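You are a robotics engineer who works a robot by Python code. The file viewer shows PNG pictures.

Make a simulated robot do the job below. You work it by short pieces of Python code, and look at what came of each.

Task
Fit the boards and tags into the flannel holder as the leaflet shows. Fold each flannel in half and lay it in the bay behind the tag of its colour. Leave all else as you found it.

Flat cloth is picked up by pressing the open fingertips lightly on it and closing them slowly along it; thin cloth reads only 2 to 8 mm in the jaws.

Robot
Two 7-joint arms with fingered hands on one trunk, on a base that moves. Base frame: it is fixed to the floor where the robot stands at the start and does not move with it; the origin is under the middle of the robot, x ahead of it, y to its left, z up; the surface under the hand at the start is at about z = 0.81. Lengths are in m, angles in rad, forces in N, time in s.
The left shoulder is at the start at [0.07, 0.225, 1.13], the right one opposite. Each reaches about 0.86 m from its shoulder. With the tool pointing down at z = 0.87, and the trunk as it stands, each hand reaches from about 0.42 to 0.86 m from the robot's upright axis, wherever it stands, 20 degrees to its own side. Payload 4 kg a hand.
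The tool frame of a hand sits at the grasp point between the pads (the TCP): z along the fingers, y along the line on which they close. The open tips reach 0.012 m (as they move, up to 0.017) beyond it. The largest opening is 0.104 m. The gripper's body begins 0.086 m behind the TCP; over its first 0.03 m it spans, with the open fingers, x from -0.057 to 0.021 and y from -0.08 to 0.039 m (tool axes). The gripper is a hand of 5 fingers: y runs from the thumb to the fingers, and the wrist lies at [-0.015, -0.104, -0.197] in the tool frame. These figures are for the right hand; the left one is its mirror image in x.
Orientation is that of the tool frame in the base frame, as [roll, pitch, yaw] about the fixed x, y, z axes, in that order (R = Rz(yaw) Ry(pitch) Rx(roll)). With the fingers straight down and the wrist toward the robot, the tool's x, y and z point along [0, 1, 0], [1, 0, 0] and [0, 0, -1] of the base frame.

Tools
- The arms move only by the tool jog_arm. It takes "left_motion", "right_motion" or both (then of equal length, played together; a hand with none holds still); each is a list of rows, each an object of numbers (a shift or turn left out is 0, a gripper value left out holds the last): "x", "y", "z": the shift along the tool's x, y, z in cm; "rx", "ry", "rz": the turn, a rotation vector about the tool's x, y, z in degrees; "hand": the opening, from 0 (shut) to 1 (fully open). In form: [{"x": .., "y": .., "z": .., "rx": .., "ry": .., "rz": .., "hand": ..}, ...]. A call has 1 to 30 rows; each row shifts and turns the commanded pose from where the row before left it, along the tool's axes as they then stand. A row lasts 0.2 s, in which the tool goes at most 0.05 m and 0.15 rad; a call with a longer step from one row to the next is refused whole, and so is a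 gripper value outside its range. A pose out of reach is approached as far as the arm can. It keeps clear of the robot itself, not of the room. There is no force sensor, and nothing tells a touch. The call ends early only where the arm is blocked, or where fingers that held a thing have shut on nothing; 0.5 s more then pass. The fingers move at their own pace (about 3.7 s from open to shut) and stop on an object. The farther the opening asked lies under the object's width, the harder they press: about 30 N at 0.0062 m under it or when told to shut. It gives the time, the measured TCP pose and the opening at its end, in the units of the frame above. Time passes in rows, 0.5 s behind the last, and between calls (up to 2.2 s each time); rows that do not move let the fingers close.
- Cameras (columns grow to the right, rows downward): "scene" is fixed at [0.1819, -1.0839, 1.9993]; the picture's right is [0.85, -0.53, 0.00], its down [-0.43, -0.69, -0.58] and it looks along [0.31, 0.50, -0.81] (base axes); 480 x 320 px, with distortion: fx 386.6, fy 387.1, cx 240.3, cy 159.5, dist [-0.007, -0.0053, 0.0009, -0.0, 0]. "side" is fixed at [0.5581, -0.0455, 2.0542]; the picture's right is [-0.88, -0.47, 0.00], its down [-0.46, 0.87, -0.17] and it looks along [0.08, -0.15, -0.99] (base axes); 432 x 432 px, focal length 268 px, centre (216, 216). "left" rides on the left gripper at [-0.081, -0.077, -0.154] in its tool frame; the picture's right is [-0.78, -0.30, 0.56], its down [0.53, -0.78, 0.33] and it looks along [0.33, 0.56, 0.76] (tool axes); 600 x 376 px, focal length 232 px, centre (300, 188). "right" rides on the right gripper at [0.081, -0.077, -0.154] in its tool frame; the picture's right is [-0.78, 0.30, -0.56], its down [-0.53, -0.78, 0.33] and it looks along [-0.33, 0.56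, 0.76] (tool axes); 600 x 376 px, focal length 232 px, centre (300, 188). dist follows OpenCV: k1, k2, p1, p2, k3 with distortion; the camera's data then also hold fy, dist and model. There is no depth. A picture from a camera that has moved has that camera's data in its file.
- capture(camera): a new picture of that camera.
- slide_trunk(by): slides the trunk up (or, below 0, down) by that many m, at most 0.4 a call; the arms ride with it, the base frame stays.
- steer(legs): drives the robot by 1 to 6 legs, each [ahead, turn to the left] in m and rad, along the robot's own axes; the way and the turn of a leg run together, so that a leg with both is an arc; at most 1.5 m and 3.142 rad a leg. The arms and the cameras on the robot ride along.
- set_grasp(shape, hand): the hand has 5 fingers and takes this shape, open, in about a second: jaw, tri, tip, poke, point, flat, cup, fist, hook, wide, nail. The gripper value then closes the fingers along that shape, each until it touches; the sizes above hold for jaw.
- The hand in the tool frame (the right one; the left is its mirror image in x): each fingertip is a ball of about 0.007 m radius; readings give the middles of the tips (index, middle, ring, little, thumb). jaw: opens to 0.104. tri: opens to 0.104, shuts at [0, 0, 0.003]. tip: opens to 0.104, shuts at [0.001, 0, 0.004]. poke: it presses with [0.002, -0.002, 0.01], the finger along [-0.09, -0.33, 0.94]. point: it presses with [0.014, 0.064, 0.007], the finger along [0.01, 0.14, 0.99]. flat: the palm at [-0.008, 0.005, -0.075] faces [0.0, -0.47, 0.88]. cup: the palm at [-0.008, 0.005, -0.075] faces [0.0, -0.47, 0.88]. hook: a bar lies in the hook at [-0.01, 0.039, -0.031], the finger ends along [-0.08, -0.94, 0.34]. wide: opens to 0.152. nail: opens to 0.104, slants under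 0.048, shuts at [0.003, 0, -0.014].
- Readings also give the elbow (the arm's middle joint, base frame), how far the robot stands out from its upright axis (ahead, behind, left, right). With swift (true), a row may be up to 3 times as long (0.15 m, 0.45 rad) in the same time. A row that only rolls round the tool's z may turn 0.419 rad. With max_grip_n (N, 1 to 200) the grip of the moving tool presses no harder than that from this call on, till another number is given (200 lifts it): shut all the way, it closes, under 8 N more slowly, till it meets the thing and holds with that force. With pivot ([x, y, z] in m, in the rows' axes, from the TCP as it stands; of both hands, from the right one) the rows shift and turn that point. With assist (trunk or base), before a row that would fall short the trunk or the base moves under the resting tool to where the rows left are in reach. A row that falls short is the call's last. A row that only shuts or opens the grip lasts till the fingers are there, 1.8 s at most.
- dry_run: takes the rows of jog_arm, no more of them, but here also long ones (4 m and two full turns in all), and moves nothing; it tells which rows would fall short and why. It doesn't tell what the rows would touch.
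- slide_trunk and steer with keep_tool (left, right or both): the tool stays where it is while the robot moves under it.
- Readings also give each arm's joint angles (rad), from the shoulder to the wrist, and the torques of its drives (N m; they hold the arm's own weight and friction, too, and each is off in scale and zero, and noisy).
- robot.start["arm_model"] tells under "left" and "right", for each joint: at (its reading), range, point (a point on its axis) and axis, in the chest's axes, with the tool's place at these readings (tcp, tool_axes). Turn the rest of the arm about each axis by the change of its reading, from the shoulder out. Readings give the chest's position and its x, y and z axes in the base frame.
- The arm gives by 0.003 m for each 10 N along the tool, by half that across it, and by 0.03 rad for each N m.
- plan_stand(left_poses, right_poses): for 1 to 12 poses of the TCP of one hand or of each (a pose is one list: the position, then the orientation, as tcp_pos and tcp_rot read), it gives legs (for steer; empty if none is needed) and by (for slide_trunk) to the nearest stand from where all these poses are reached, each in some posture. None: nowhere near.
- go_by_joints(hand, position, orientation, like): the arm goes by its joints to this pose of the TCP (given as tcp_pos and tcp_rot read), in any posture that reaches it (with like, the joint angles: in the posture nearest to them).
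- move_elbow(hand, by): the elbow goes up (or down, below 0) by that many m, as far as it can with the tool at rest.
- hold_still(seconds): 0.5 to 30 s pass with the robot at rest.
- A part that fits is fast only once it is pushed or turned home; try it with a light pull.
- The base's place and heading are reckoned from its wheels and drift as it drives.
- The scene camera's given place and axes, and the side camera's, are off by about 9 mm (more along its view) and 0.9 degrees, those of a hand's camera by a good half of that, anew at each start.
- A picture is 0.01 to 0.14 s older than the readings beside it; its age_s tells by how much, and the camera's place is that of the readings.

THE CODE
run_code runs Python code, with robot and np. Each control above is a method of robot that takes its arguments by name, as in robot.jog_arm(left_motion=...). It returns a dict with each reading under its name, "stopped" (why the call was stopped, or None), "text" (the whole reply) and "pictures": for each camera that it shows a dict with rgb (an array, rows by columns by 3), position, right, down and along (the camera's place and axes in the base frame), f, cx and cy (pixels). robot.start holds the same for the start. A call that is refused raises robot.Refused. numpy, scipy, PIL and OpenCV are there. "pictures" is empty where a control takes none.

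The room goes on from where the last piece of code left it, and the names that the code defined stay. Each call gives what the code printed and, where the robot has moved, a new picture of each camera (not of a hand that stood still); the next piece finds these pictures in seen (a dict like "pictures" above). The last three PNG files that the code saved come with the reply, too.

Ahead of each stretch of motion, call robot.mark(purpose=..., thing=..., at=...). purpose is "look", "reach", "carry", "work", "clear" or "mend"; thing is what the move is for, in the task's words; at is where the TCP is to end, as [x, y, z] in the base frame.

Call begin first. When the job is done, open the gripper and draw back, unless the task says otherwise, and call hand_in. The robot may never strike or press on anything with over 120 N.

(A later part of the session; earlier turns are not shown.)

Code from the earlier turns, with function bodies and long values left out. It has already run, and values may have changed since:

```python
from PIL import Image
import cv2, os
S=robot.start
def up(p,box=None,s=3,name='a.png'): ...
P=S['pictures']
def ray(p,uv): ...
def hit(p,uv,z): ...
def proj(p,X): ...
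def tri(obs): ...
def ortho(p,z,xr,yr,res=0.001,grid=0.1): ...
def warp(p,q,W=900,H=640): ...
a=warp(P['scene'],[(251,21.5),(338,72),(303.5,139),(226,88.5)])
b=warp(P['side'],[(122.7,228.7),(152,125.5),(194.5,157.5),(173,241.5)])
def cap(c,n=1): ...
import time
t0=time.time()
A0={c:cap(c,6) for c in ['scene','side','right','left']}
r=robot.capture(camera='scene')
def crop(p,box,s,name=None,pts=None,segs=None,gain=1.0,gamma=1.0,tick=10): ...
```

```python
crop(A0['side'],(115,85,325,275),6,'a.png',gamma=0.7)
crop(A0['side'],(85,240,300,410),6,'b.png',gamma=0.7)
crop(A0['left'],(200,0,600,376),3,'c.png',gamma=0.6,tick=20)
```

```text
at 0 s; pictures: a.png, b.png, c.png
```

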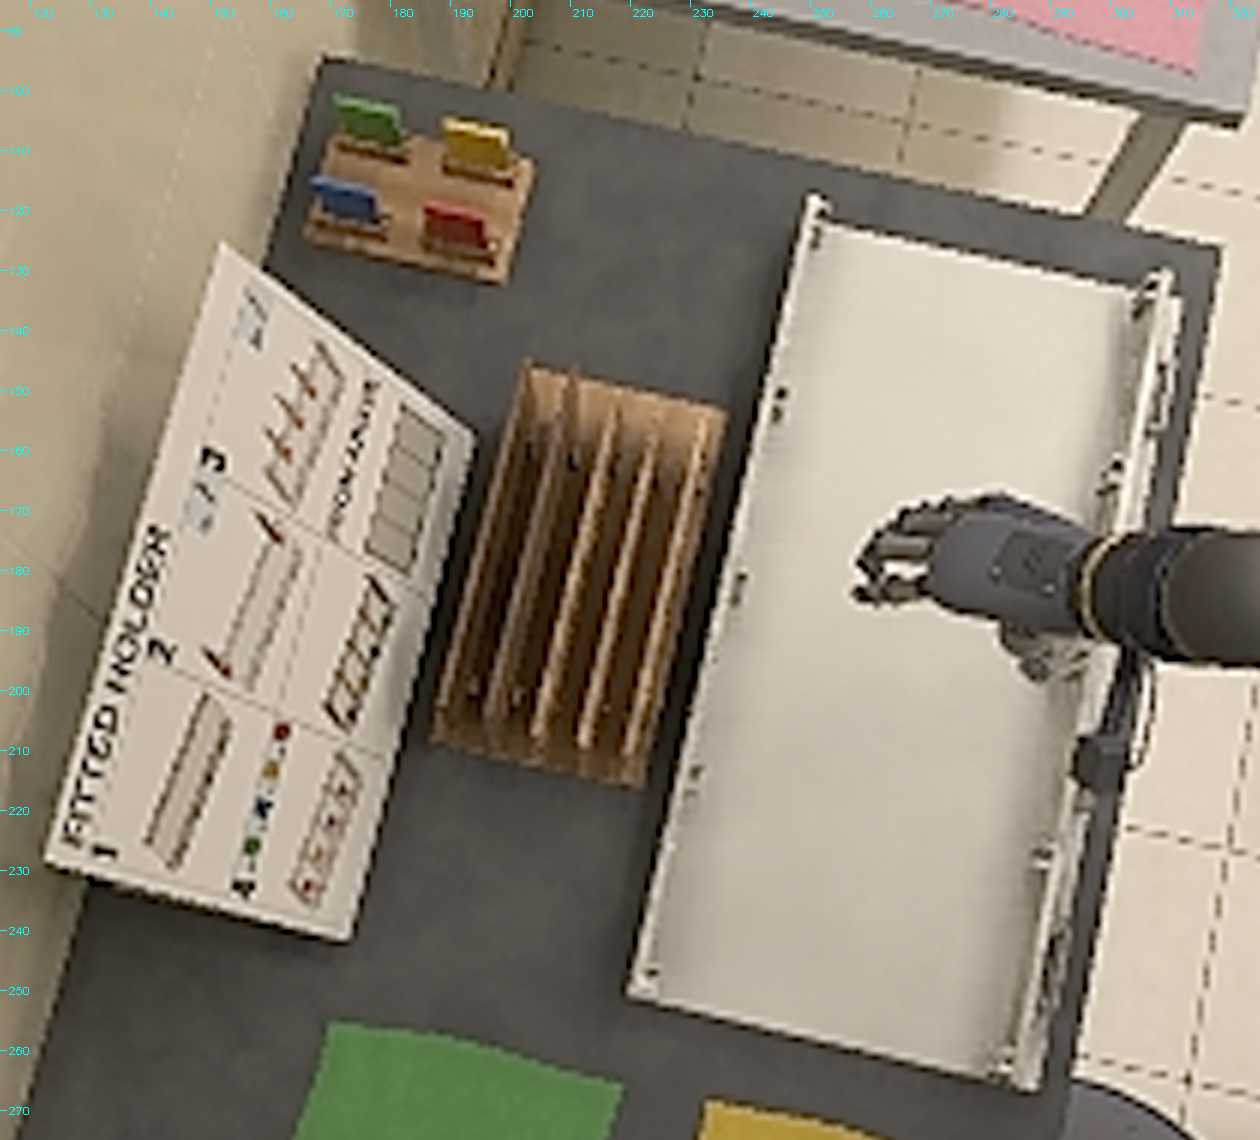

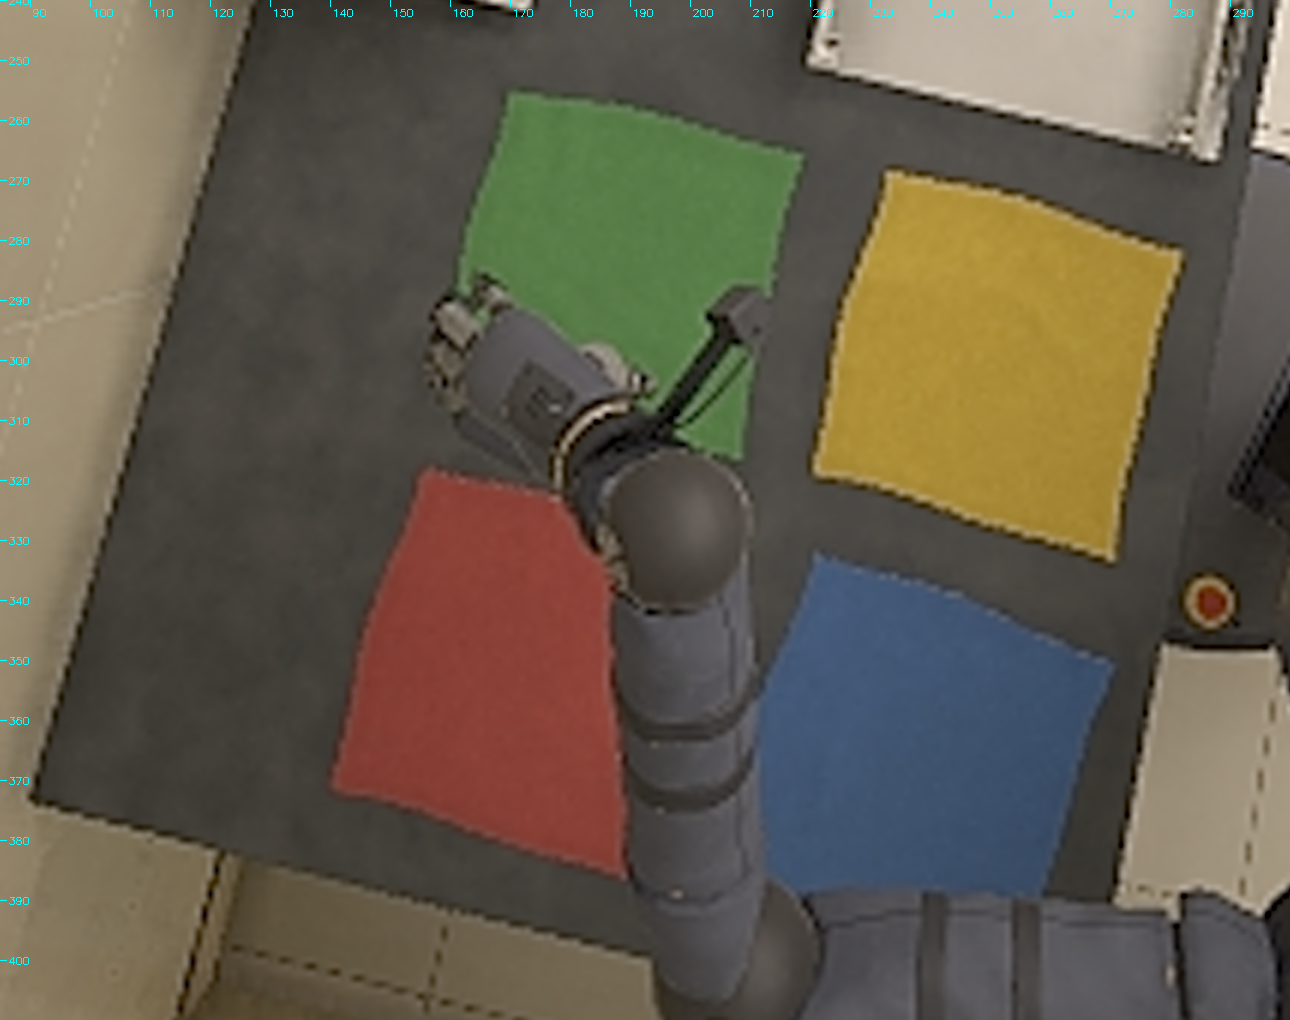

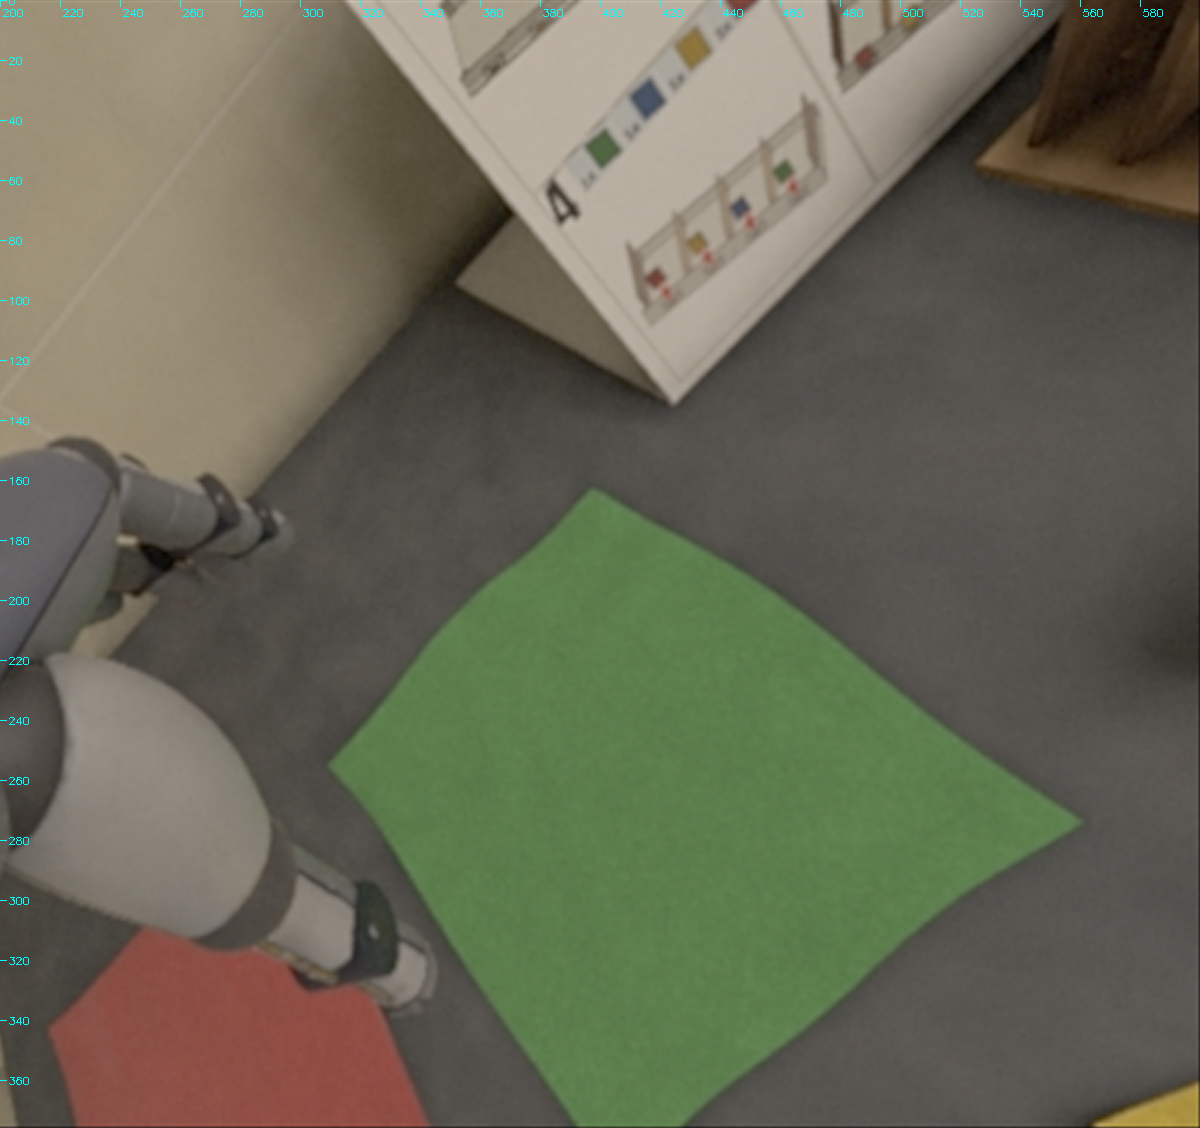

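```python
crop(A0['right'],(0,0,200,220),5,'a.png',gamma=0.8)
crop(A0['right'],(80,330,410,376),4,'b.png',gamma=1.2)
crop(A0['scene'],(140,10,400,320),4,'c.png',gamma=0.8,tick=20)
```

```text
at 0 s; pictures: a.png, b.png, c.png
```

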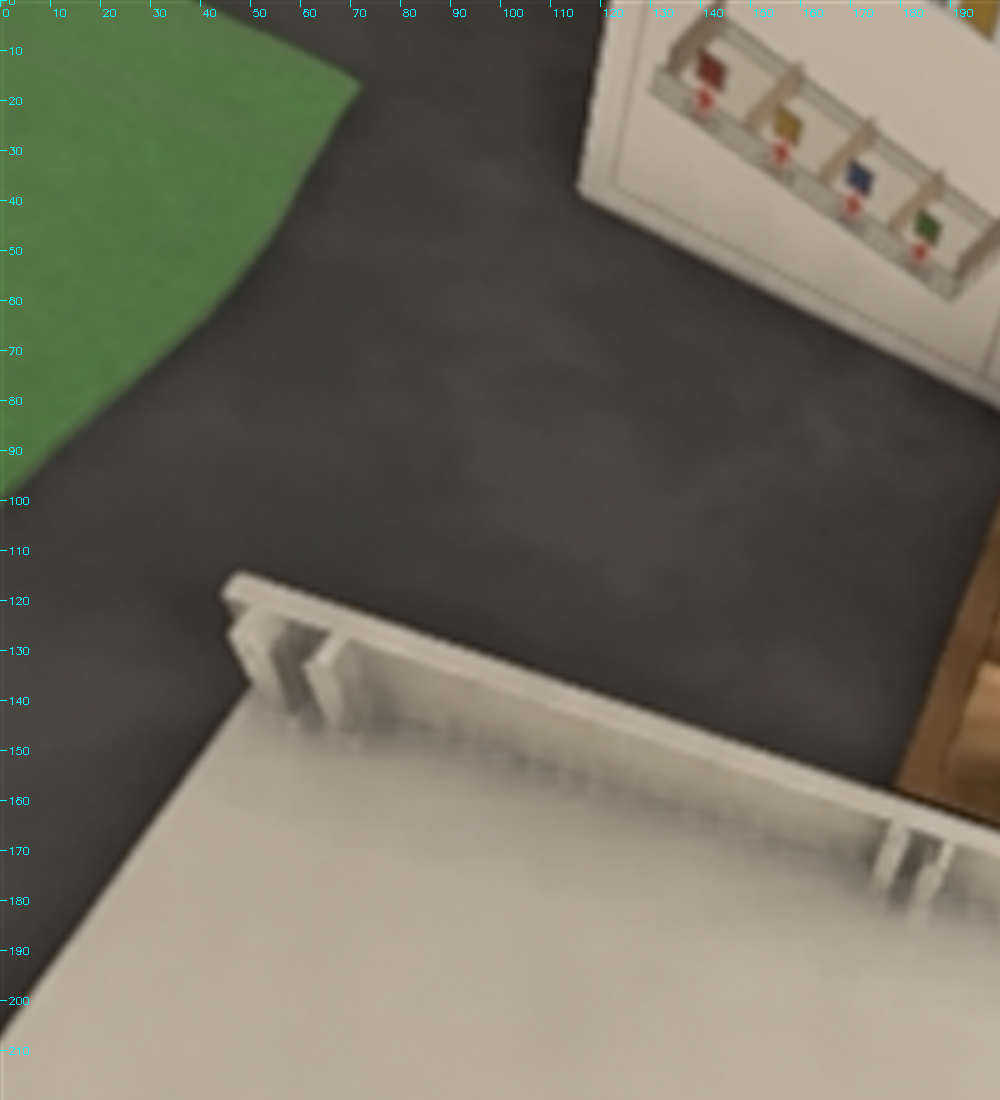

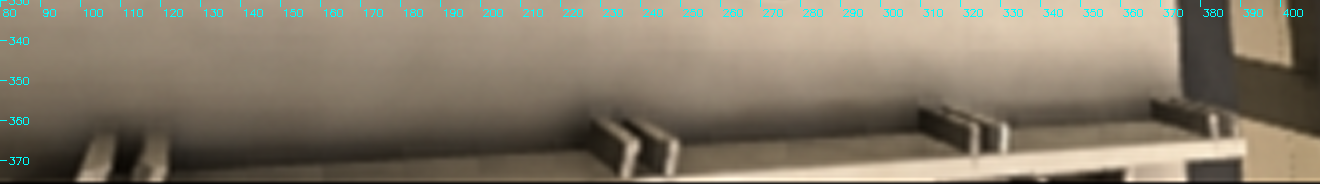

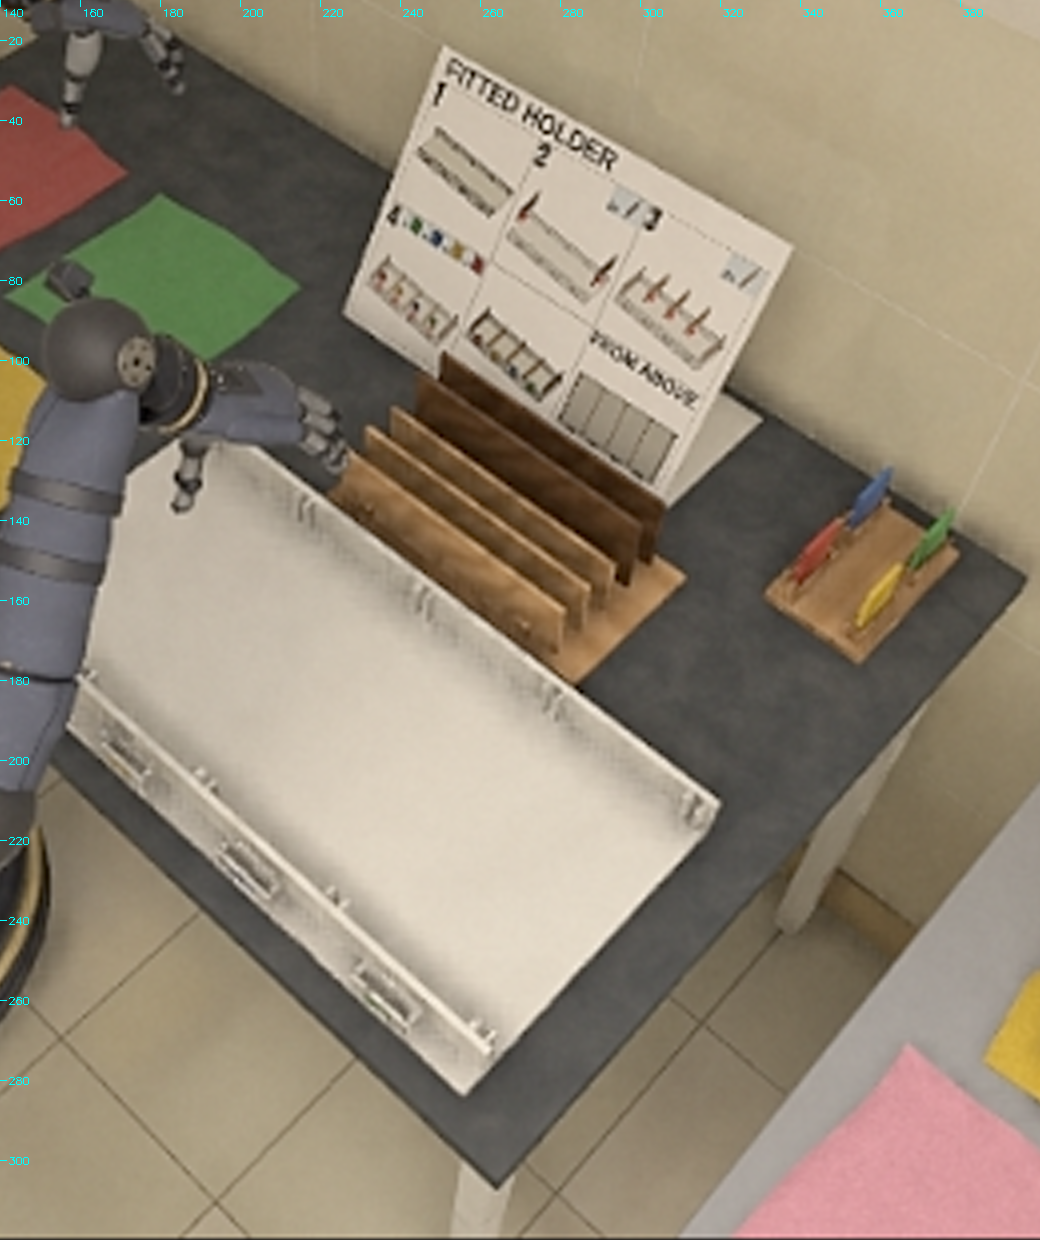

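```python
from scipy.spatial.transform import Rotation as Rot
from scipy.optimize import least_squares
np.set_printoptions(precision=4,suppress=True,linewidth=160)
O={'scene':dict(rFR=(172,53),rFL=(143,31.3),rNL=(103,52),rNR=(131.5,76.8),bFL=(95.5,59.5),bFR=(121,86),bNR=(72.3,111.8),bNL=(48.3,82),yFL=(132,90.3),yNL=(85,118),yNR=(117.5,150.8),gFL=(180.3,58.3),gNL=(141.3,84.3),gFR=(215,81.8),
 lTL=(251,21.3),lTR=(338.5,71.5),lBL=(225.8,88.3),tFR=(396.8,154.3),tNR=(264.3,307.3),hBR=(320,210.5),hFR=(256.3,283.8),kNL=(331.3,158.5),kNR=(354.8,175),
 d2R=(306.6,135.7),d2L=(250.7,97.4),d1R=(300.3,141.1),d1L=(245.1,103.4),l3L=(238.3,111.7),l3R=(293.6,151.4),l2L=(231.9,116.6),l1L=(226.7,122.3),tb=(362.6,126.7),tg=(378.3,137.3),tr=(350.3,139.6),ty=(365.3,150.7),Rth=(185.5,135.7),Lth=(157,40)),
'side':dict(lTL=(122,228.3),lTR=(152,125),lBL=(173.5,241.8),tFR=(168.8,94.3),tNR=(318.7,126),hBR=(250,117.2),hBL=(219.5,250.7),hFR=(311.8,135),kNL=(199.3,132.3),kNR=(204.3,112),qFL=(186.5,208.7),
 d2R=(203,144.7),d1R=(211.2,146.7),l3L=(204.5,208),l2L=(212.3,209.7),l1L=(219.8,211),tb=(166.8,114.8),tg=(170.8,101.3),tr=(186,119),ty=(189,105),
 gFR=(170,255.2),gNR=(219,266),gNL=(208.7,316.8),yNR=(282.3,282),yNL=(270.7,333.7),yFL=(220.5,318.7),rFR=(155.5,317.8),rFL=(140.2,371.3),bFR=(221.2,332),bNR=(270.7,350.7),Rix=(258.7,183.8)),
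'left':dict(gFR=(398,162.7),gFL=(309.3,255),gNR=(561.7,274),rFL=(216,343),lBL=(424.7,135.3),qFL=(525.7,54)),
'right':dict(gFR=(72.8,17),lBL=(115.4,38),hBL=(47.6,114),d2L=(221.5,67.5),d2R=(335,130.8),d1L=(217.2,80),d1R=(334.7,142.8),l3L=(207.8,102.2),l3R=(328.3,160),l2L=(202.2,117.5),l1L=(196.7,133),qFL=(203.8,91.2),tb=(358.7,100.8),tg=(373.8,111.5),tr=(360.5,122),ty=(375.8,133.2),lTR=(374.5,15.8))}
del O['left']['rFL']; O['left']['rFR']=(216,343) if False else None; del O['left']['rFR']
def pose(r,h): return np.array(r[h+'_tcp_pos']),Rot.from_euler('xyz',r[h+'_tcp_rot']).as_matrix()
def tipw(r,h,i):
    p,R=pose(r,h); return p+R@np.array(r[h+'_fingertips'][i])
def adj(p,c):
    q=dict(p); B=np.c_[p['right'],p['down'],p['along']]
    U,_,Vt=np.linalg.svd(B); B=U@Vt
    B2=B@Rot.from_rotvec(c[3:]).as_matrix()
    q['position']=p['position']+B@c[:3]; q['right'],q['down'],q['along']=B2.T
    return q
known=dict(Rth=tipw(S,'right',4),Lth=tipw(S,'left',4),Rix=tipw(S,'right',0))
cams=list(O); names=sorted({n for c in O for n in O[c] if n not in known and sum(n in O[k] for k in O)>1})
X0=np.array([tri([(A0[c],O[c][n]) for c in O if n in O[c]])[0] for n in names])
flat=[n for n in names if n[0] in 'rgby' and len(n)==3]
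def res(x):
    C=x[:24].reshape(4,6); X=x[25:].reshape(-1,3); r=[]
    for i,c in enumerate(cams):
        q=adj(A0[c],C[i]); ns=[n for n in O[c] if n in names or n in known]
        W=np.array([known[n] if n in known else X[names.index(n)] for n in ns])
        r.append(((proj(q,W)-np.array([O[c][n] for n in ns]))/0.5).ravel())
        k=1 if i<2 else 0.55
        r.append(C[i,:3]/(0.007*k)); r.append(C[i,3:]/(0.011*k))
    r.append(np.array([(X[names.index(n),2]-x[24]-0.002)/0.001 for n in flat]+[(X[names.index(n),2]-x[24])/0.001 for n in ['tFR','tNR']]+[(x[24]-0.81)/0.005]))
    return np.concatenate(r)
s=least_squares(res,np.r_[np.zeros(24),0.81,X0.ravel()],loss='soft_l1')
C0=dict(zip(cams,s.x[:24].reshape(4,6))); print(C0,s.x[24],np.sqrt(np.mean(s.fun**2)))
X=dict(zip(names,s.x[25:].reshape(-1,3)))
d=X['hBL']-X['hBR']; th=np.arctan2(-d[0],d[1]); print('th',np.degrees(th),np.linalg.norm(d))
def Rz(a): return Rot.from_rotvec([0,0,a]).as_matrix()
for n in names: print(n,X[n],Rz(th).T@X[n])
```

```text
{'scene': array([-0.0016, -0.0015,  0.0018, -0.0118,  0.0013, -0.0129]), 'side': array([-0.0032,  0.0048,  0.0043, -0.0083,  0.0054, -0.0101]), 'left': array([ 0.0009, -0.0019,  0.0057,  0.0028, -0.0004,  0.0004]), 'right': array([ 0.0004,  0.0003, -0.0024,  0.0074,  0.0011, -0.0018])} 0.804024125927232 0.4836952771855625
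th 15.253107714564445 0.6522468462330143
bFR [0.38   0.2251 0.8062] [0.4258 0.1172 0.8062]
bNR [0.1538 0.1895 0.8059] [0.1982 0.1424 0.8059]
d1L [ 0.7413 -0.2097  0.9021] [ 0.66   -0.3973  0.9021]
d1R [ 0.8094 -0.4722  0.9073] [ 0.6566 -0.6685  0.9073]
d2L [ 0.7716 -0.2009  0.9046] [ 0.6916 -0.3968  0.9046]
d2R [ 0.8453 -0.4635  0.9062] [ 0.6936 -0.6696  0.9062]
gFL [0.6791 0.2596 0.8059] [0.7234 0.0718 0.8059]
gFR [0.7445 0.0412 0.806 ] [ 0.7291 -0.1561  0.806 ]
gNL [0.4595 0.1935 0.8059] [0.4942 0.0658 0.8059]
gNR [ 0.5235 -0.024   0.8061] [ 0.4988 -0.1609  0.8061]
hBL [ 0.5541 -0.0825  0.8487] [ 0.5129 -0.2253  0.8487]
hBR [ 0.7257 -0.7117  0.8549] [ 0.5129 -0.8776  0.8549]
hFR [ 0.4224 -0.797   0.8138] [ 0.1978 -0.8801  0.8138]
kNL [ 0.9162 -0.5461  0.8129] [ 0.7402 -0.7679  0.8129]
kNR [ 0.9431 -0.6496  0.8161] [ 0.7389 -0.8748  0.8161]
l1L [ 0.641  -0.2362  0.8761] [ 0.5563 -0.3965  0.8761]
l2L [ 0.6701 -0.2276  0.8812] [ 0.5867 -0.3958  0.8812]
l3L [ 0.7045 -0.2182  0.8815] [ 0.6223 -0.3958  0.8815]
l3R [ 0.7774 -0.4837  0.8828] [ 0.6227 -0.6712  0.8828]
lBL [ 0.7619 -0.0174  0.8063] [ 0.7305 -0.2172  0.8063]
lTL [0.9095 0.0235 1.0641] [ 0.8837 -0.2166  1.0641]
lTR [ 1.0188 -0.3796  1.0673] [ 0.8831 -0.6343  1.0673]
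qFL [ 0.7817 -0.1844  0.8125] [ 0.7057 -0.3836  0.8125]
rFL [0.6107 0.5296 0.806 ] [0.7285 0.3503 0.806 ]
rFR [0.6636 0.3098 0.8061] [0.7218 0.1243 0.8061]
tFR [ 1.1519 -0.6553  0.804 ] [ 0.939  -0.9353  0.804 ]
tNR [ 0.4081 -0.8653  0.8038] [ 0.166  -0.9422  0.8038]
tb [ 1.0707 -0.5223  0.88  ] [ 0.8956 -0.7856  0.88  ]
tg [ 1.0884 -0.5899  0.8794] [ 0.8949 -0.8555  0.8794]
tr [ 0.9851 -0.5463  0.883 ] [ 0.8067 -0.7862  0.883 ]
ty [ 1.0028 -0.6135  0.8803] [ 0.806  -0.8557  0.8803]
yFL [0.4101 0.177  0.8062] [0.4422 0.0628 0.8062]
yNL [0.1866 0.1278 0.8061] [0.2137 0.0742 0.8061]
yNR [ 0.2399 -0.0957  0.8061] [ 0.2063 -0.1555  0.8061]
at 0 s; pictures: none, as the robot has not moved
```

```python
TH=th; RT=Rz(TH)
def T2B(p): return np.array(p,float)@RT.T
def B2T(p): return np.array(p,float)@RT
sc=adj(A0['scene'],C0['scene']); sd=adj(A0['side'],C0['side'])
def hitplane(p,uv,n,c):
    d=ray(p,uv); n=np.array(n,float); t=(c-p['position']@n)/(d@n); return p['position']+d*t[:,None]
print('torso low',hitplane(sc,[(25,162),(45,160)],[0,1,0],-0.13),hitplane(sc,[(25,162)],[0,1,0],-0.08))
print('col foot',hit(sc,[(87,243),(76,215),(61,256)],0.25),hit(sc,[(87,243),(76,215),(61,256)],0.3))
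print('col foot tri',tri([(sc,(76,215)),(sd,(290.3,322))]))
print('red btn',tri([(sc,(63.5,200.5)),(sd,(286.7,340.3))]))
print('table leg',B2T(hit(sc,[(336,243)],0.0)))
segs=[]
def box(lo,hi,col=(255,0,0),f=lambda x:x):
    lo=np.array(lo,float);hi=np.array(hi,float);o=[]
    for a in range(3):
        b,c=[i for i in range(3) if i!=a]
        for s1 in (lo,hi):
            for s2 in (lo,hi):
                p=lo.copy();p[b]=s1[b];p[c]=s2[c];q=p.copy();q[a]=hi[a];o.append((f(p),f(q),col))
    return o
segs=box([-0.1,-0.14,0.95],[0.13,0.14,1.2])+box([-0.15,-0.06,0.3],[-0.03,0.06,0.95],(0,255,0))
crop(sc,(0,0,200,320),3.5,'a.png',segs=segs,gamma=0.7,tick=20)
crop(sd,(260,240,432,432),5,'b.png',segs=segs,gamma=0.7,tick=20)
AM=S['arm_model']
def rotm(a,t):
    K=np.array([[0,-a[2],a[1]],[a[2],0,-a[0]],[-a[1],a[0],0]]);return np.eye(3)+np.sin(t)*K+(1-np.cos(t))*K@K
AMn={h:dict(at=np.array(m['at']),pt=np.array(m['point']),ax=np.array(m['axis'])/np.linalg.norm(m['axis'],axis=1,keepdims=True),tcp=np.array(m['tcp']),R=np.array(m['tool_axes']).T,rng=np.array(m['range'])) for h,m in AM.items()}
def fk(h,q):
    m=AMn[h];R=np.eye(3);t=np.zeros(3);pts=[];axs=[]
    for i in range(7):
        pts.append(R@m['pt'][i]+t);axs.append(R@m['ax'][i])
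        Ri=rotm(m['ax'][i],q[i]-m['at'][i]); t=t+R@(m['pt'][i]-Ri@m['pt'][i]); R=R@Ri
    return R@m['tcp']+t,R@m['R'],np.array(pts),np.array(axs)
def ik(h,p,R,q0,it=60,mg=0.05):
    m=AMn[h];q=np.array(q0,float);lo=m['rng'][:,0]+mg;hi=m['rng'][:,1]-mg
    for k in range(it):
        x,Rc,pts,axs=fk(h,q)
        e=np.r_[p-x,0.3*Rot.from_matrix(R@Rc.T).as_rotvec()]
        if np.linalg.norm(e)<3e-4: break
        J=np.r_[np.cross(axs,x-pts).T,0.3*axs.T]
        w=np.ones(7)
        for _ in range(3):
            Jw=J*w; dq=Jw.T@np.linalg.solve(Jw@Jw.T+1e-4*np.eye(6),e)
            bad=((q>=hi-1e-6)&(dq>0))|((q<=lo+1e-6)&(dq<0))
            if not bad.any(): break
            w[bad]=0
        n=np.abs(dq).max()
        if n>0.3: dq*=0.3/n
        q=np.clip(q+dq,lo,hi)
    return q,np.linalg.norm(e)
def RD(yaw):  # fingers down, tool y at heading yaw (base frame)
    y=np.array([np.cos(yaw),np.sin(yaw),0]);z=np.array([0,0,-1.]);return np.c_[np.cross(y,z),y,z]
print(fk('right',AMn['right']['at'])[1])
q=AMn['right']['at'].copy(); q[3]=0.035; x,R_,pts,axs=fk('right',q); print(np.linalg.norm(pts[5]-pts[1]))
for a in (0.2,0.4,0.6,2.5):
    q[3]=a; x,R_,pts,axs=fk('right',q); print(a,np.linalg.norm(pts[5]-pts[1]))
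```

```text
torso low [[-0.0371 -0.13    0.9798]
 [ 0.0155 -0.13    0.9523]] [[-0.0486 -0.08    0.9262]]
col foot [[-0.0537 -0.0807  0.25  ]
 [-0.053   0.0919  0.25  ]
 [-0.1793 -0.081   0.25  ]] [[-0.047  -0.1093  0.3   ]
 [-0.0463  0.0584  0.3   ]
 [-0.1689 -0.1096  0.3   ]]
col foot tri (array([-0.0513,  0.0775,  0.2725]), [array([-0.3,  0. ]), array([-0.2, -0.2])])
red btn (array([-0.0789,  0.1864,  0.2762]), [array([-0.1, -0. ]), array([-0., -0.])])
table leg [[ 0.8773 -0.9019  0.    ]]
[[-0.0014  1.     -0.0009]
 [ 1.      0.0014 -0.0008]
 [-0.0008 -0.0009 -1.    ]]
0.6406200409616545
0.2 0.6408153802981857
0.4 0.635215860443632
0.6 0.6232758833590519
2.5 0.24050341880000176
at 0 s; pictures: a.png, b.png
```

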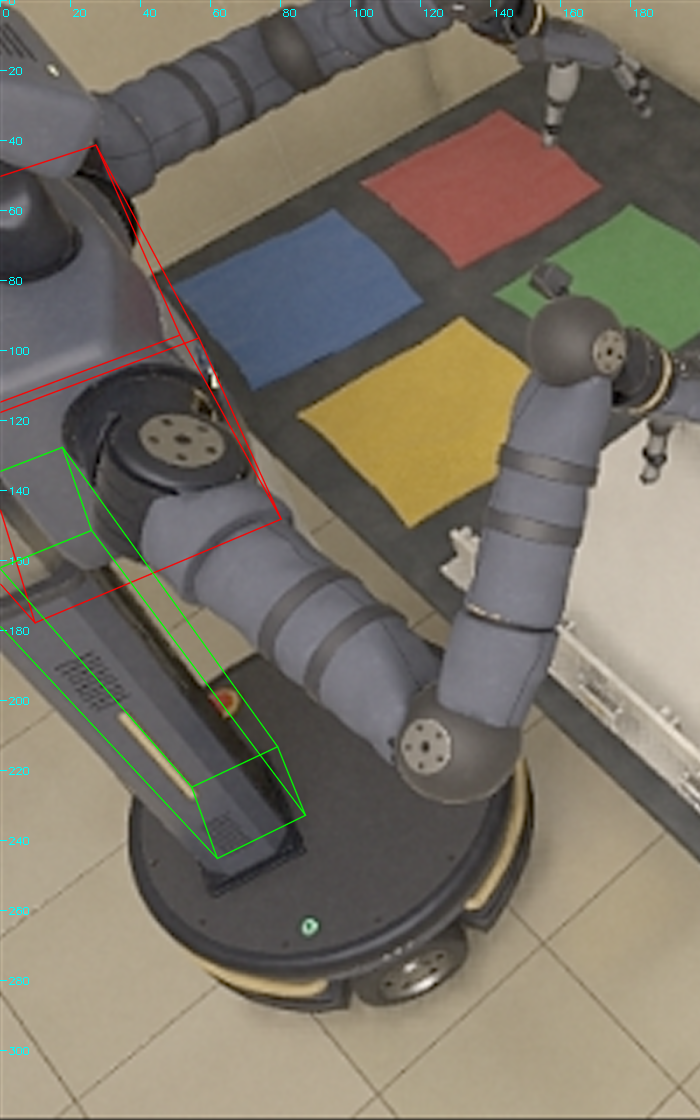

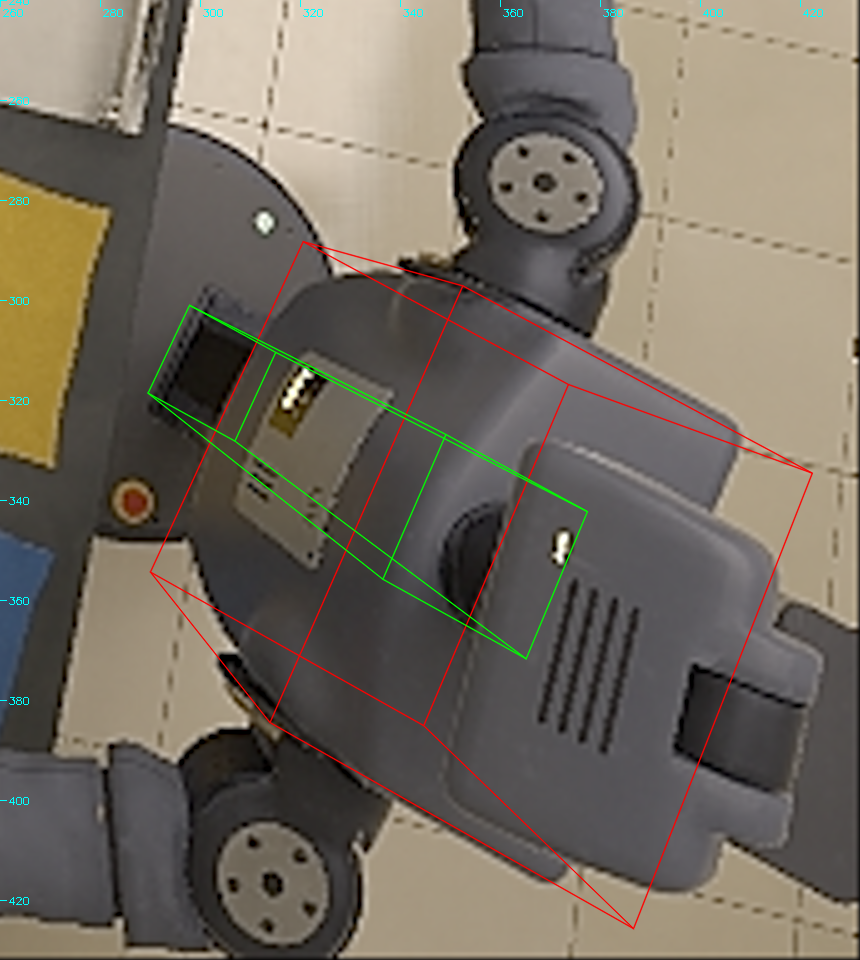

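```python
from scipy.spatial.transform import Slerp
from scipy.ndimage import gaussian_filter1d
def dense(wps,blend=0.02):
    # wps: list of (p,R[,speed factor]) ; returns dense path
    P=[];Q=[];V=[];ds=0.001
    for a,b in zip(wps[:-1],wps[1:]):
        ang=np.linalg.norm(Rot.from_matrix(a[1].T@b[1]).as_rotvec())
        L=max(np.linalg.norm(np.array(b[0])-a[0]),ang/3.0,ds); n=int(np.ceil(L/ds))
        t=np.arange(n)/n
        P.append(np.array(a[0])+t[:,None]*(np.array(b[0])-a[0]))
        Q.append(Slerp([0,1],Rot.from_matrix([a[1],b[1]]))(t).as_quat())
        V.append(np.full(n,b[2] if len(b)>2 else 0.04))
    P.append(np.array(wps[-1][0])[None]);Q.append(Rot.from_matrix(wps[-1][1]).as_quat()[None]);V.append(V[-1][-1:])
    P=np.vstack(P);Q=np.vstack(Q);V=np.concatenate(V)
    for i in range(1,len(Q)):
        if Q[i]@Q[i-1]<0:Q[i]*=-1
    if blend>0 and len(wps)>2:
        sg=blend/ds/2; k=int(min(4*sg,len(P)-1))
        def sm(A):
            B=np.vstack([2*A[0]-A[k:0:-1],A,2*A[-1]-A[-2:-k-2:-1]]);return gaussian_filter1d(B,sg,axis=0,mode='nearest',truncate=k/sg)[k:-k]
        P=sm(P);Q=sm(Q);Q/=np.linalg.norm(Q,axis=1,keepdims=True)
    return P,Q,V
def timed(wps,blend=0.02,acc=0.02,n=None):
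    P,Q,V=dense(wps,blend)
    Rr=Rot.from_quat(Q); da=(Rr[:-1].inv()*Rr[1:]).magnitude()
    dl=np.maximum(np.maximum(np.linalg.norm(np.diff(P,axis=0),axis=1),da/3.0),1e-7)
    v=np.minimum(V,0.047).copy(); v[0]=min(v[0],0.006); v[-1]=min(v[-1],0.004)
    for i in range(1,len(v)): v[i]=min(v[i],np.sqrt(v[i-1]**2+2*acc*dl[i-1]))
    for i in range(len(v)-2,-1,-1): v[i]=min(v[i],np.sqrt(v[i+1]**2+2*acc*dl[i]))
    t=np.r_[0,np.cumsum(dl/((v[1:]+v[:-1])/2))]
    N=n or max(1,int(np.ceil(t[-1])))
    ts=np.linspace(0,t[-1],N+1)
    Ps=np.stack([np.interp(ts,t,P[:,i]) for i in range(3)],1); Qs=np.stack([np.interp(ts,t,Q[:,i]) for i in range(4)],1)
    return Ps,Rot.from_quat(Qs).as_matrix()
def torows(Ps,Rs,hand=None):
    rows=[]
    for i in range(1,len(Ps)):
        d=Rs[i-1].T@(Ps[i]-Ps[i-1])*100; w=np.degrees(Rot.from_matrix(Rs[i-1].T@Rs[i]).as_rotvec())
        rows.append(dict(zip(['x','y','z','rx','ry','rz'],[float(round(a,4)) for a in np.r_[d,w]])))
    if hand is not None:
        if isinstance(hand,dict):
            for k,v in hand.items(): rows[min(k,len(rows)-1)]['hand']=float(v)
        else: rows[0]['hand']=float(hand)
    return rows
def rel(st,p,yaw):  # table-frame pose -> pose in the frame of a robot standing at st=(u,v,heading)
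    R=Rz(-st[2]); return R@(np.array(p)-[st[0],st[1],0]),RD(yaw-st[2])
def test(st,seq,h='right',trunk=0):
    wp=[pose(S,h)]+[rel(st,np.array(p)-[0,0,trunk],y) for p,y in seq]
    rows=torows(np.array([w[0] for w in wp]),np.array([w[1] for w in wp]))
    r=robot.dry_run(**{h+'_motion':rows}); return r['text']
hp=np.pi/2
for st in [(0.03,-0.48,0),(0.06,-0.48,0),(0.03,-0.42,0)]:
    print(st)
    print(test(st,[((0.693,-0.533,0.96),0),((0.693,-0.533,0.89),0),((0.693,-0.533,1.0),0),((0.372,-0.24,1.0),hp),((0.372,-0.24,0.89),hp),((0.372,-0.24,0.98),hp),((0.658,-0.533,1.0),0),((0.372,-0.86,1.0),hp),((0.372,-0.86,0.89),hp)]))
    print(test(st,[((0.59,-0.533,0.98),0),((0.372,-0.4,0.98),hp),((0.372,-0.4,0.865),hp),((0.372,-0.55,0.865),hp),((0.372,-0.55,0.98),hp),((0.372,-0.705,0.98),hp),((0.372,-0.705,0.865),hp)]))
for st in [(0.14,-0.48,0),(0.14,-0.48,0.3)]:
    for y in (hp,-hp):
        print(st,y,test(st,[((0.776,-0.786,0.95),y),((0.776,-0.786,0.87),y),((0.776,-0.856,0.87),y),((0.865,-0.786,0.87),y),((0.865,-0.856,0.87),y)]))
```

```text
(0.03, -0.48, 0)
right hand would fall short: row 8, 9 (row 8: joint 7 at its end (1 is at the shoulder); short by 0.221 m and 0.803 rad; another posture of the arm reaches the last pose; with assist the robot looks for a place from which the rows are in reach)
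right fingertips at the last pose, as now bent (base frame): [[0.336, -0.322, 0.887], [0.353, -0.321, 0.886], [0.37, -0.321, 0.89], [0.385, -0.323, 0.909], [0.342, -0.439, 0.888]]
right hand would fall short: row 4, 5, 6, 7 (row 4: joint 3, 7 at its end (1 is at the shoulder); short by 0.041 m and 0.0 rad; another posture of the arm reaches the last pose; with assist the robot looks for a place from which the rows are in reach)
right fingertips at the last pose, as now bent (base frame): [[0.336, -0.167, 0.862], [0.353, -0.166, 0.861], [0.37, -0.166, 0.865], [0.385, -0.168, 0.884], [0.342, -0.284, 0.863]]
(0.06, -0.48, 0)
right hand would fall short: row 8, 9 (row 8: joint 7 at its end (1 is at the shoulder); short by 0.206 m and 0.785 rad; another posture of the arm reaches the last pose; with assist the robot looks for a place from which the rows are in reach)
right fingertips at the last pose, as now bent (base frame): [[0.306, -0.322, 0.887], [0.323, -0.321, 0.886], [0.34, -0.321, 0.89], [0.355, -0.323, 0.909], [0.312, -0.439, 0.888]]
right hand would fall short: row 5, 6, 7 (row 5: joint 3, 7 at its end (1 is at the shoulder); short by 0.107 m and 0.017 rad; another posture of the arm reaches the last pose; with assist the robot looks for a place from which the rows are in reach)
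right fingertips at the last pose, as now bent (base frame): [[0.306, -0.167, 0.862], [0.323, -0.166, 0.861], [0.34, -0.166, 0.865], [0.355, -0.168, 0.884], [0.312, -0.284, 0.863]]
(0.03, -0.42, 0)
right hand would fall short: row 8, 9 (row 8: joint 7 at its end (1 is at the shoulder); short by 0.25 m and 0.908 rad; another posture of the arm reaches the last pose; with assist the robot looks for a place from which the rows are in reach)
right fingertips at the last pose, as now bent (base frame): [[0.336, -0.382, 0.887], [0.353, -0.381, 0.886], [0.37, -0.381, 0.89], [0.385, -0.383, 0.909], [0.342, -0.499, 0.888]]
right hand would fall short: row 2, 3, 4, 5, 6, 7 (row 2: joint 7 at its end (1 is at the shoulder); short by 0.011 m and 0.07 rad; another posture of the arm reaches the last pose; with assist the robot looks for a place from which the rows are in reach)
right fingertips at the last pose, as now bent (base frame): [[0.336, -0.227, 0.862], [0.353, -0.226, 0.861], [0.37, -0.226, 0.865], [0.385, -0.228, 0.884], [0.342, -0.344, 0.863]]
(0.14, -0.48, 0) 1.5707963267948966 right hand would fall short: row 1, 2, 3, 4, 5 (row 1: joint 7 at its end (1 is at the shoulder); short by 0.155 m and 1.169 rad; no clear posture reaches the last pose from here; it does with the base 0.2 m ahead and 0.0 to the left; with assist the robot looks for a place from which the rows are in reach)
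right fingertips at the last pose, as now bent (base frame): [[0.719, -0.318, 0.867], [0.736, -0.317, 0.866], [0.753, -0.317, 0.87], [0.768, -0.319, 0.889], [0.725, -0.435, 0.868]]
(0.14, -0.48, 0) -1.5707963267948966 right hand would fall short: row 5 (row 5: joint 4 at its end (1 is at the shoulder); short by 0.012 m and 0.0 rad; the last pose is in reach with the trunk moved by -0.05 m; with assist the robot looks for a place from which the rows are in reach)
right fingertips at the last pose, as now bent (base frame): [[0.731, -0.434, 0.867], [0.714, -0.435, 0.866], [0.697, -0.435, 0.87], [0.682, -0.433, 0.889], [0.725, -0.317, 0.868]]
(0.14, -0.48, 0.3) 1.5707963267948966 right hand would fall short: row 1, 2, 3, 4, 5 (row 1: joint 7 at its end (1 is at the shoulder); short by 0.129 m and 0.942 rad; no clear posture reaches the last pose from here; it does with the base 0.2 m ahead and 0.0 to the left; it does with the tool turned by [-0.157, -0.506, 0.0] rad about the base axes; with assist the robot looks for a place from which the rows are in reach)
right fingertips at the last pose, as now bent (base frame): [[0.593, -0.516, 0.867], [0.609, -0.521, 0.866], [0.625, -0.526, 0.87], [0.639, -0.532, 0.889], [0.564, -0.63, 0.868]]
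(0.14, -0.48, 0.3) -1.5707963267948966 every row is in reach
right fingertips at the last pose, as now bent (base frame): [[0.57, -0.631, 0.867], [0.553, -0.627, 0.866], [0.537, -0.622, 0.87], [0.523, -0.615, 0.889], [0.599, -0.517, 0.868]]
at 0 s; pictures: scene, side
```

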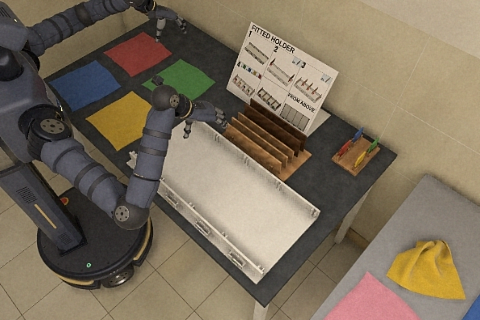

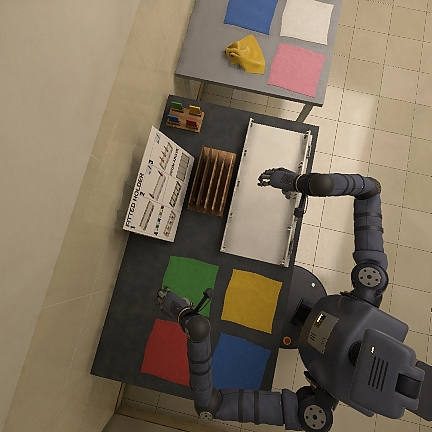

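```python
def sols(h,p,R,n=40,seed=0,branch=None):
    rng=np.random.default_rng(seed);m=AMn[h];out=[]
    for i in range(n):
        q0=np.clip(m['at']+rng.normal(size=7)*[0.8,0.7,1,0.4,1,0.2,1.2],m['rng'][:,0]+.1,m['rng'][:,1]-.1)
        q,e=ik(h,p-[0,0,1.13],R,q0,40)
        if e<1e-3 and q[5]*m['at'][5]>0:
            mg=np.minimum(q-m['rng'][:,0],m['rng'][:,1]-q).min(); el=fk(h,q)[2][3]+[0,0,1.13]
            out.append((mg,q,el))
    return sorted(out,key=lambda a:-a[0])
for st in [(0.05,-0.55,0),(0.05,-0.5,0),(0.05,-0.45,-0.15)]:
    print(st)
    seq=[((0.693,-0.533,0.96),0),((0.693,-0.533,0.89),0),((0.693,-0.533,1.0),0),((0.372,-0.24,1.0),-hp),((0.372,-0.24,0.89),-hp),((0.372,-0.24,0.98),-hp),((0.658,-0.533,1.0),0),((0.372,-0.86,1.0),-hp),((0.372,-0.86,0.89),-hp)]
    print(test(st,seq,'left').split('\n')[0])
    seq2=[((0.59,-0.533,0.98),0),((0.372,-0.4,0.98),-hp),((0.372,-0.4,0.865),-hp),((0.372,-0.55,0.865),-hp),((0.372,-0.55,0.98),-hp),((0.372,-0.705,0.98),-hp),((0.372,-0.705,0.865),-hp)]
    print(test(st,seq2,'left').split('\n')[0])
    for p,y in [seq[1],seq[4],seq[8],seq2[2],seq2[3]]:
        s_=sols('left',*rel(st,p,y),n=15); print(p,[(round(a[0],2),a[1].round(2),a[2].round(2)) for a in s_[:1]])
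st=(0.05,-0.5,0)
for v in (-0.86,-0.705,-0.55,-0.4):
    for y in (hp,-hp):
        s_=sols('right',*rel(st,(0.372,v,0.89),y),n=20); print('right',v,y,[(round(a[0],2),a[1].round(2),a[2].round(2)) for a in s_[:1]])
```

```text
(0.05, -0.55, 0)
every row is in reach
every row is in reach
(0.693, -0.533, 0.89) [(np.float64(0.7), array([ 1.47,  0.3 , -1.56,  1.43,  0.88, -1.29,  1.23]), array([0.39, 0.3 , 1.1 ]))]
(0.372, -0.24, 0.89) [(np.float64(0.33), array([ 0.5 ,  1.69, -0.72,  2.19,  2.17, -1.05, -1.27]), array([0.07, 0.55, 1.16]))]
(0.372, -0.86, 0.89) [(np.float64(0.08), array([ 1.44, -0.32, -1.59,  1.44,  1.31, -0.94,  0.23]), array([0.37, 0.1 , 1.09]))]
(0.372, -0.4, 0.865) [(np.float64(0.14), array([ 0.22,  0.57, -0.17,  2.37,  1.34, -1.82, -0.6 ]), array([0.15, 0.4 , 0.86]))]
(0.372, -0.55, 0.865) [(np.float64(0.22), array([ 0.51,  0.33, -0.72,  2.29,  1.04, -1.7 , -0.27]), array([0.24, 0.32, 0.86]))]
(0.05, -0.5, 0)
left hand would fall short: row 8, 9 (row 8: the arm would meet the robot's body; short by 0.042 m and 0.157 rad; no clear posture reaches the last pose from here; it does with the tool turned by [-0.367, -0.367, 0.0] rad about the base axes; with assist the robot looks for a place from which the rows are in reach)
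every row is in reach
(0.693, -0.533, 0.89) [(np.float64(0.56), array([ 1.49,  0.16, -1.58,  1.32,  0.89, -1.29,  1.27]), array([0.4 , 0.26, 1.1 ]))]
(0.372, -0.24, 0.89) [(np.float64(0.23), array([ 0.42,  1.54, -0.57,  2.28,  1.99, -1.08, -1.  ]), array([0.09, 0.55, 1.12]))]
(0.372, -0.86, 0.89) []
(0.372, -0.4, 0.865) [(np.float64(0.14), array([ 0.31,  0.48, -0.35,  2.38,  1.23, -1.81, -0.49]), array([0.18, 0.37, 0.85]))]
(0.372, -0.55, 0.865) [(np.float64(0.31), array([ 0.72,  0.32, -0.98,  2.21,  1.04, -1.52, -0.1 ]), array([0.29, 0.31, 0.9 ]))]
(0.05, -0.45, -0.15)
left hand would fall short: row 8, 9 (row 8: the arm would meet the robot's body; short by 0.036 m and 0.122 rad; no clear posture reaches the last pose from here; it does with the tool turned by [-0.262, -0.035, 0.0] rad about the base axes; with assist the robot looks for a place from which the rows are in reach)
every row is in reach
(0.693, -0.533, 0.89) [(np.float64(0.65), array([ 1.5 ,  0.24, -1.6 ,  1.38,  0.88, -1.35,  1.38]), array([0.39, 0.29, 1.11]))]
(0.372, -0.24, 0.89) [(np.float64(0.08), array([-0.1 ,  0.74,  0.38,  2.44,  1.61, -1.84, -0.69]), array([0.06, 0.45, 0.89]))]
(0.372, -0.86, 0.89) []
(0.372, -0.4, 0.865) [(np.float64(0.05), array([ 0.5 ,  0.83, -0.68,  2.46,  1.24, -1.39, -0.19]), array([0.19, 0.46, 0.93]))]
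(0.372, -0.55, 0.865) [(np.float64(0.29), array([ 0.61,  0.25, -0.88,  2.22,  0.88, -1.63, -0.05]), array([0.27, 0.29, 0.87]))]
right -0.86 1.5707963267948966 [(np.float64(0.44), array([-0.71,  1.33,  0.7 ,  2.07, -1.13,  1.42,  1.88]), array([ 0.04, -0.55,  1.07]))]
right -0.86 -1.5707963267948966 []
right -0.705 1.5707963267948966 [(np.float64(0.16), array([ 1.97,  1.38, -2.17,  2.35, -1.2 ,  0.88,  2.32]), array([ 0.15, -0.55,  1.15]))]
right -0.705 -1.5707963267948966 [(np.float64(0.12), array([ 1.97,  0.51, -2.14,  2.4 , -1.45,  1.7 ,  0.2 ]), array([ 0.35, -0.37,  1.24]))]
right -0.55 1.5707963267948966 [(np.float64(0.05), array([ 2.25,  0.52, -2.5 ,  2.37, -1.32,  0.16,  2.95]), array([ 0.31, -0.38,  1.3 ]))]
right -0.55 -1.5707963267948966 [(np.float64(0.36), array([ 2.02, -0.04, -2.05,  2.04, -1.14,  1.57,  0.26]), array([ 0.37, -0.19,  1.26]))]
right -0.4 1.5707963267948966 [(np.float64(0.38), array([ 2.1 ,  0.1 , -2.19,  2.12, -1.78,  0.25, -2.55]), array([ 0.36, -0.24,  1.29]))]
right -0.4 -1.5707963267948966 []
at 0 s; pictures: scene, side
```

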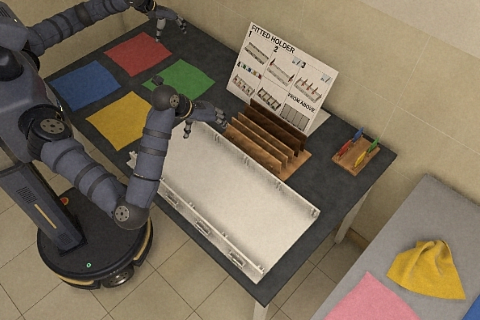

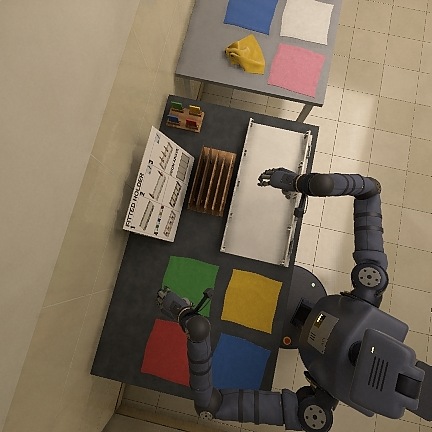

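```python
LAST=dict(S)
def upd(r):
    global LAST
    LAST=dict(LAST); LAST.update({k:v for k,v in r.items() if k!='pictures'})
    if r.get('stopped'): print('STOPPED:',r['stopped'])
    return r
def show(h=None):
    for hh in ([h] if h else ['left','right']):
        p,R=pose(LAST,hh); yy=RT.T@R[:,1]
        print(hh,'T',B2T(p),'yaw',round(np.degrees(np.arctan2(yy[1],yy[0])),2),'z',(RT.T@R[:,2]).round(3),'open',LAST[hh+'_opening'],'q',LAST[hh+'_joint angles'],'elb',B2T(LAST[hh+'_elbow']).round(2))
    b=LAST['robot x, y, heading']; print('t',LAST['t'],'base T',B2T([b[0],b[1],0])[:2],round(np.degrees(b[2]-TH),2),'chest',B2T(LAST['chest position']))
robot.mark(purpose='reach',thing='end board',at=list(T2B([0.60,-0.436,1.086])))
upd(robot.slide_trunk(by=0.05))
r=upd(robot.steer(legs=[[0,-1.322],[0.58,0],[0,1.588]]))
print(r['text']); show()
```

```text
t: 11.8
left_tcp_pos: [0.6724, -0.25, 1.0864]
left_tcp_rot: [-3.142, 0.0, 1.857]
left_opening: 0.1037
left_shape: jaw
left_fingertips: [[-0.0063, 0.0584, 0.0029], [0.0112, 0.0594, 0.0045], [0.0277, 0.06, 0.0], [0.0429, 0.0565, -0.0196], [-0.0002, -0.0589, 0.0025]]
left_joint angles: [1.358, 0.546, -0.942, 1.691, 0.876, -1.714, 0.86]
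left_joint torques: [17.4, 2.41, 3.43, 1.07, -0.53, 0.27, -0.16]
left_elbow: [0.36, -0.092, 1.13]
right_tcp_pos: [0.6947, -0.7789, 1.1257]
right_tcp_rot: [-3.14, 0.0, 1.857]
right_opening: 0.1037
right_shape: jaw
right_fingertips: [[0.0062, 0.0579, 0.003], [-0.0109, 0.0585, 0.0033], [-0.0288, 0.0598, 0.0], [-0.0435, 0.0564, -0.0186], [0.0001, -0.0588, 0.0019]]
right_joint angles: [1.037, 1.22, -0.424, 2.009, -1.869, 1.698, -2.583]
right_joint torques: [9.57, 5.37, 5.99, -0.31, -0.45, -0.64, -0.05]
right_elbow: [0.451, -1.019, 1.134]
trunk travel left (down, up): [-0.675, 0.265]
robot x, y, heading: [0.1214, -0.5617, 0.289]
stands out: [0.69, 0.27, 0.46, 0.61]
chest position: [0.1256, -0.5604, 1.1796]
chest axes: [[0.9598, 0.2808, -0.0001], [-0.2808, 0.9598, 0.0005], [0.0002, -0.0004, 1.0]]
left T [ 0.5829 -0.4181  1.0864] yaw 1.15 z [ 0.  0. -1.] open 0.1037 q [1.358, 0.546, -0.942, 1.691, 0.876, -1.714, 0.86] elb [ 0.32 -0.18  1.13]
right T [ 0.4653 -0.9342  1.1257] yaw 1.15 z [-0.002 -0.    -1.   ] open 0.1037 q [1.037, 1.22, -0.424, 2.009, -1.869, 1.698, -2.583] elb [ 0.17 -1.1   1.13]
t 11.8 base T [-0.0307 -0.5739] 1.31 chest [-0.0263 -0.5737  1.1796]
at 12 s; pictures: scene, right, left, side
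```

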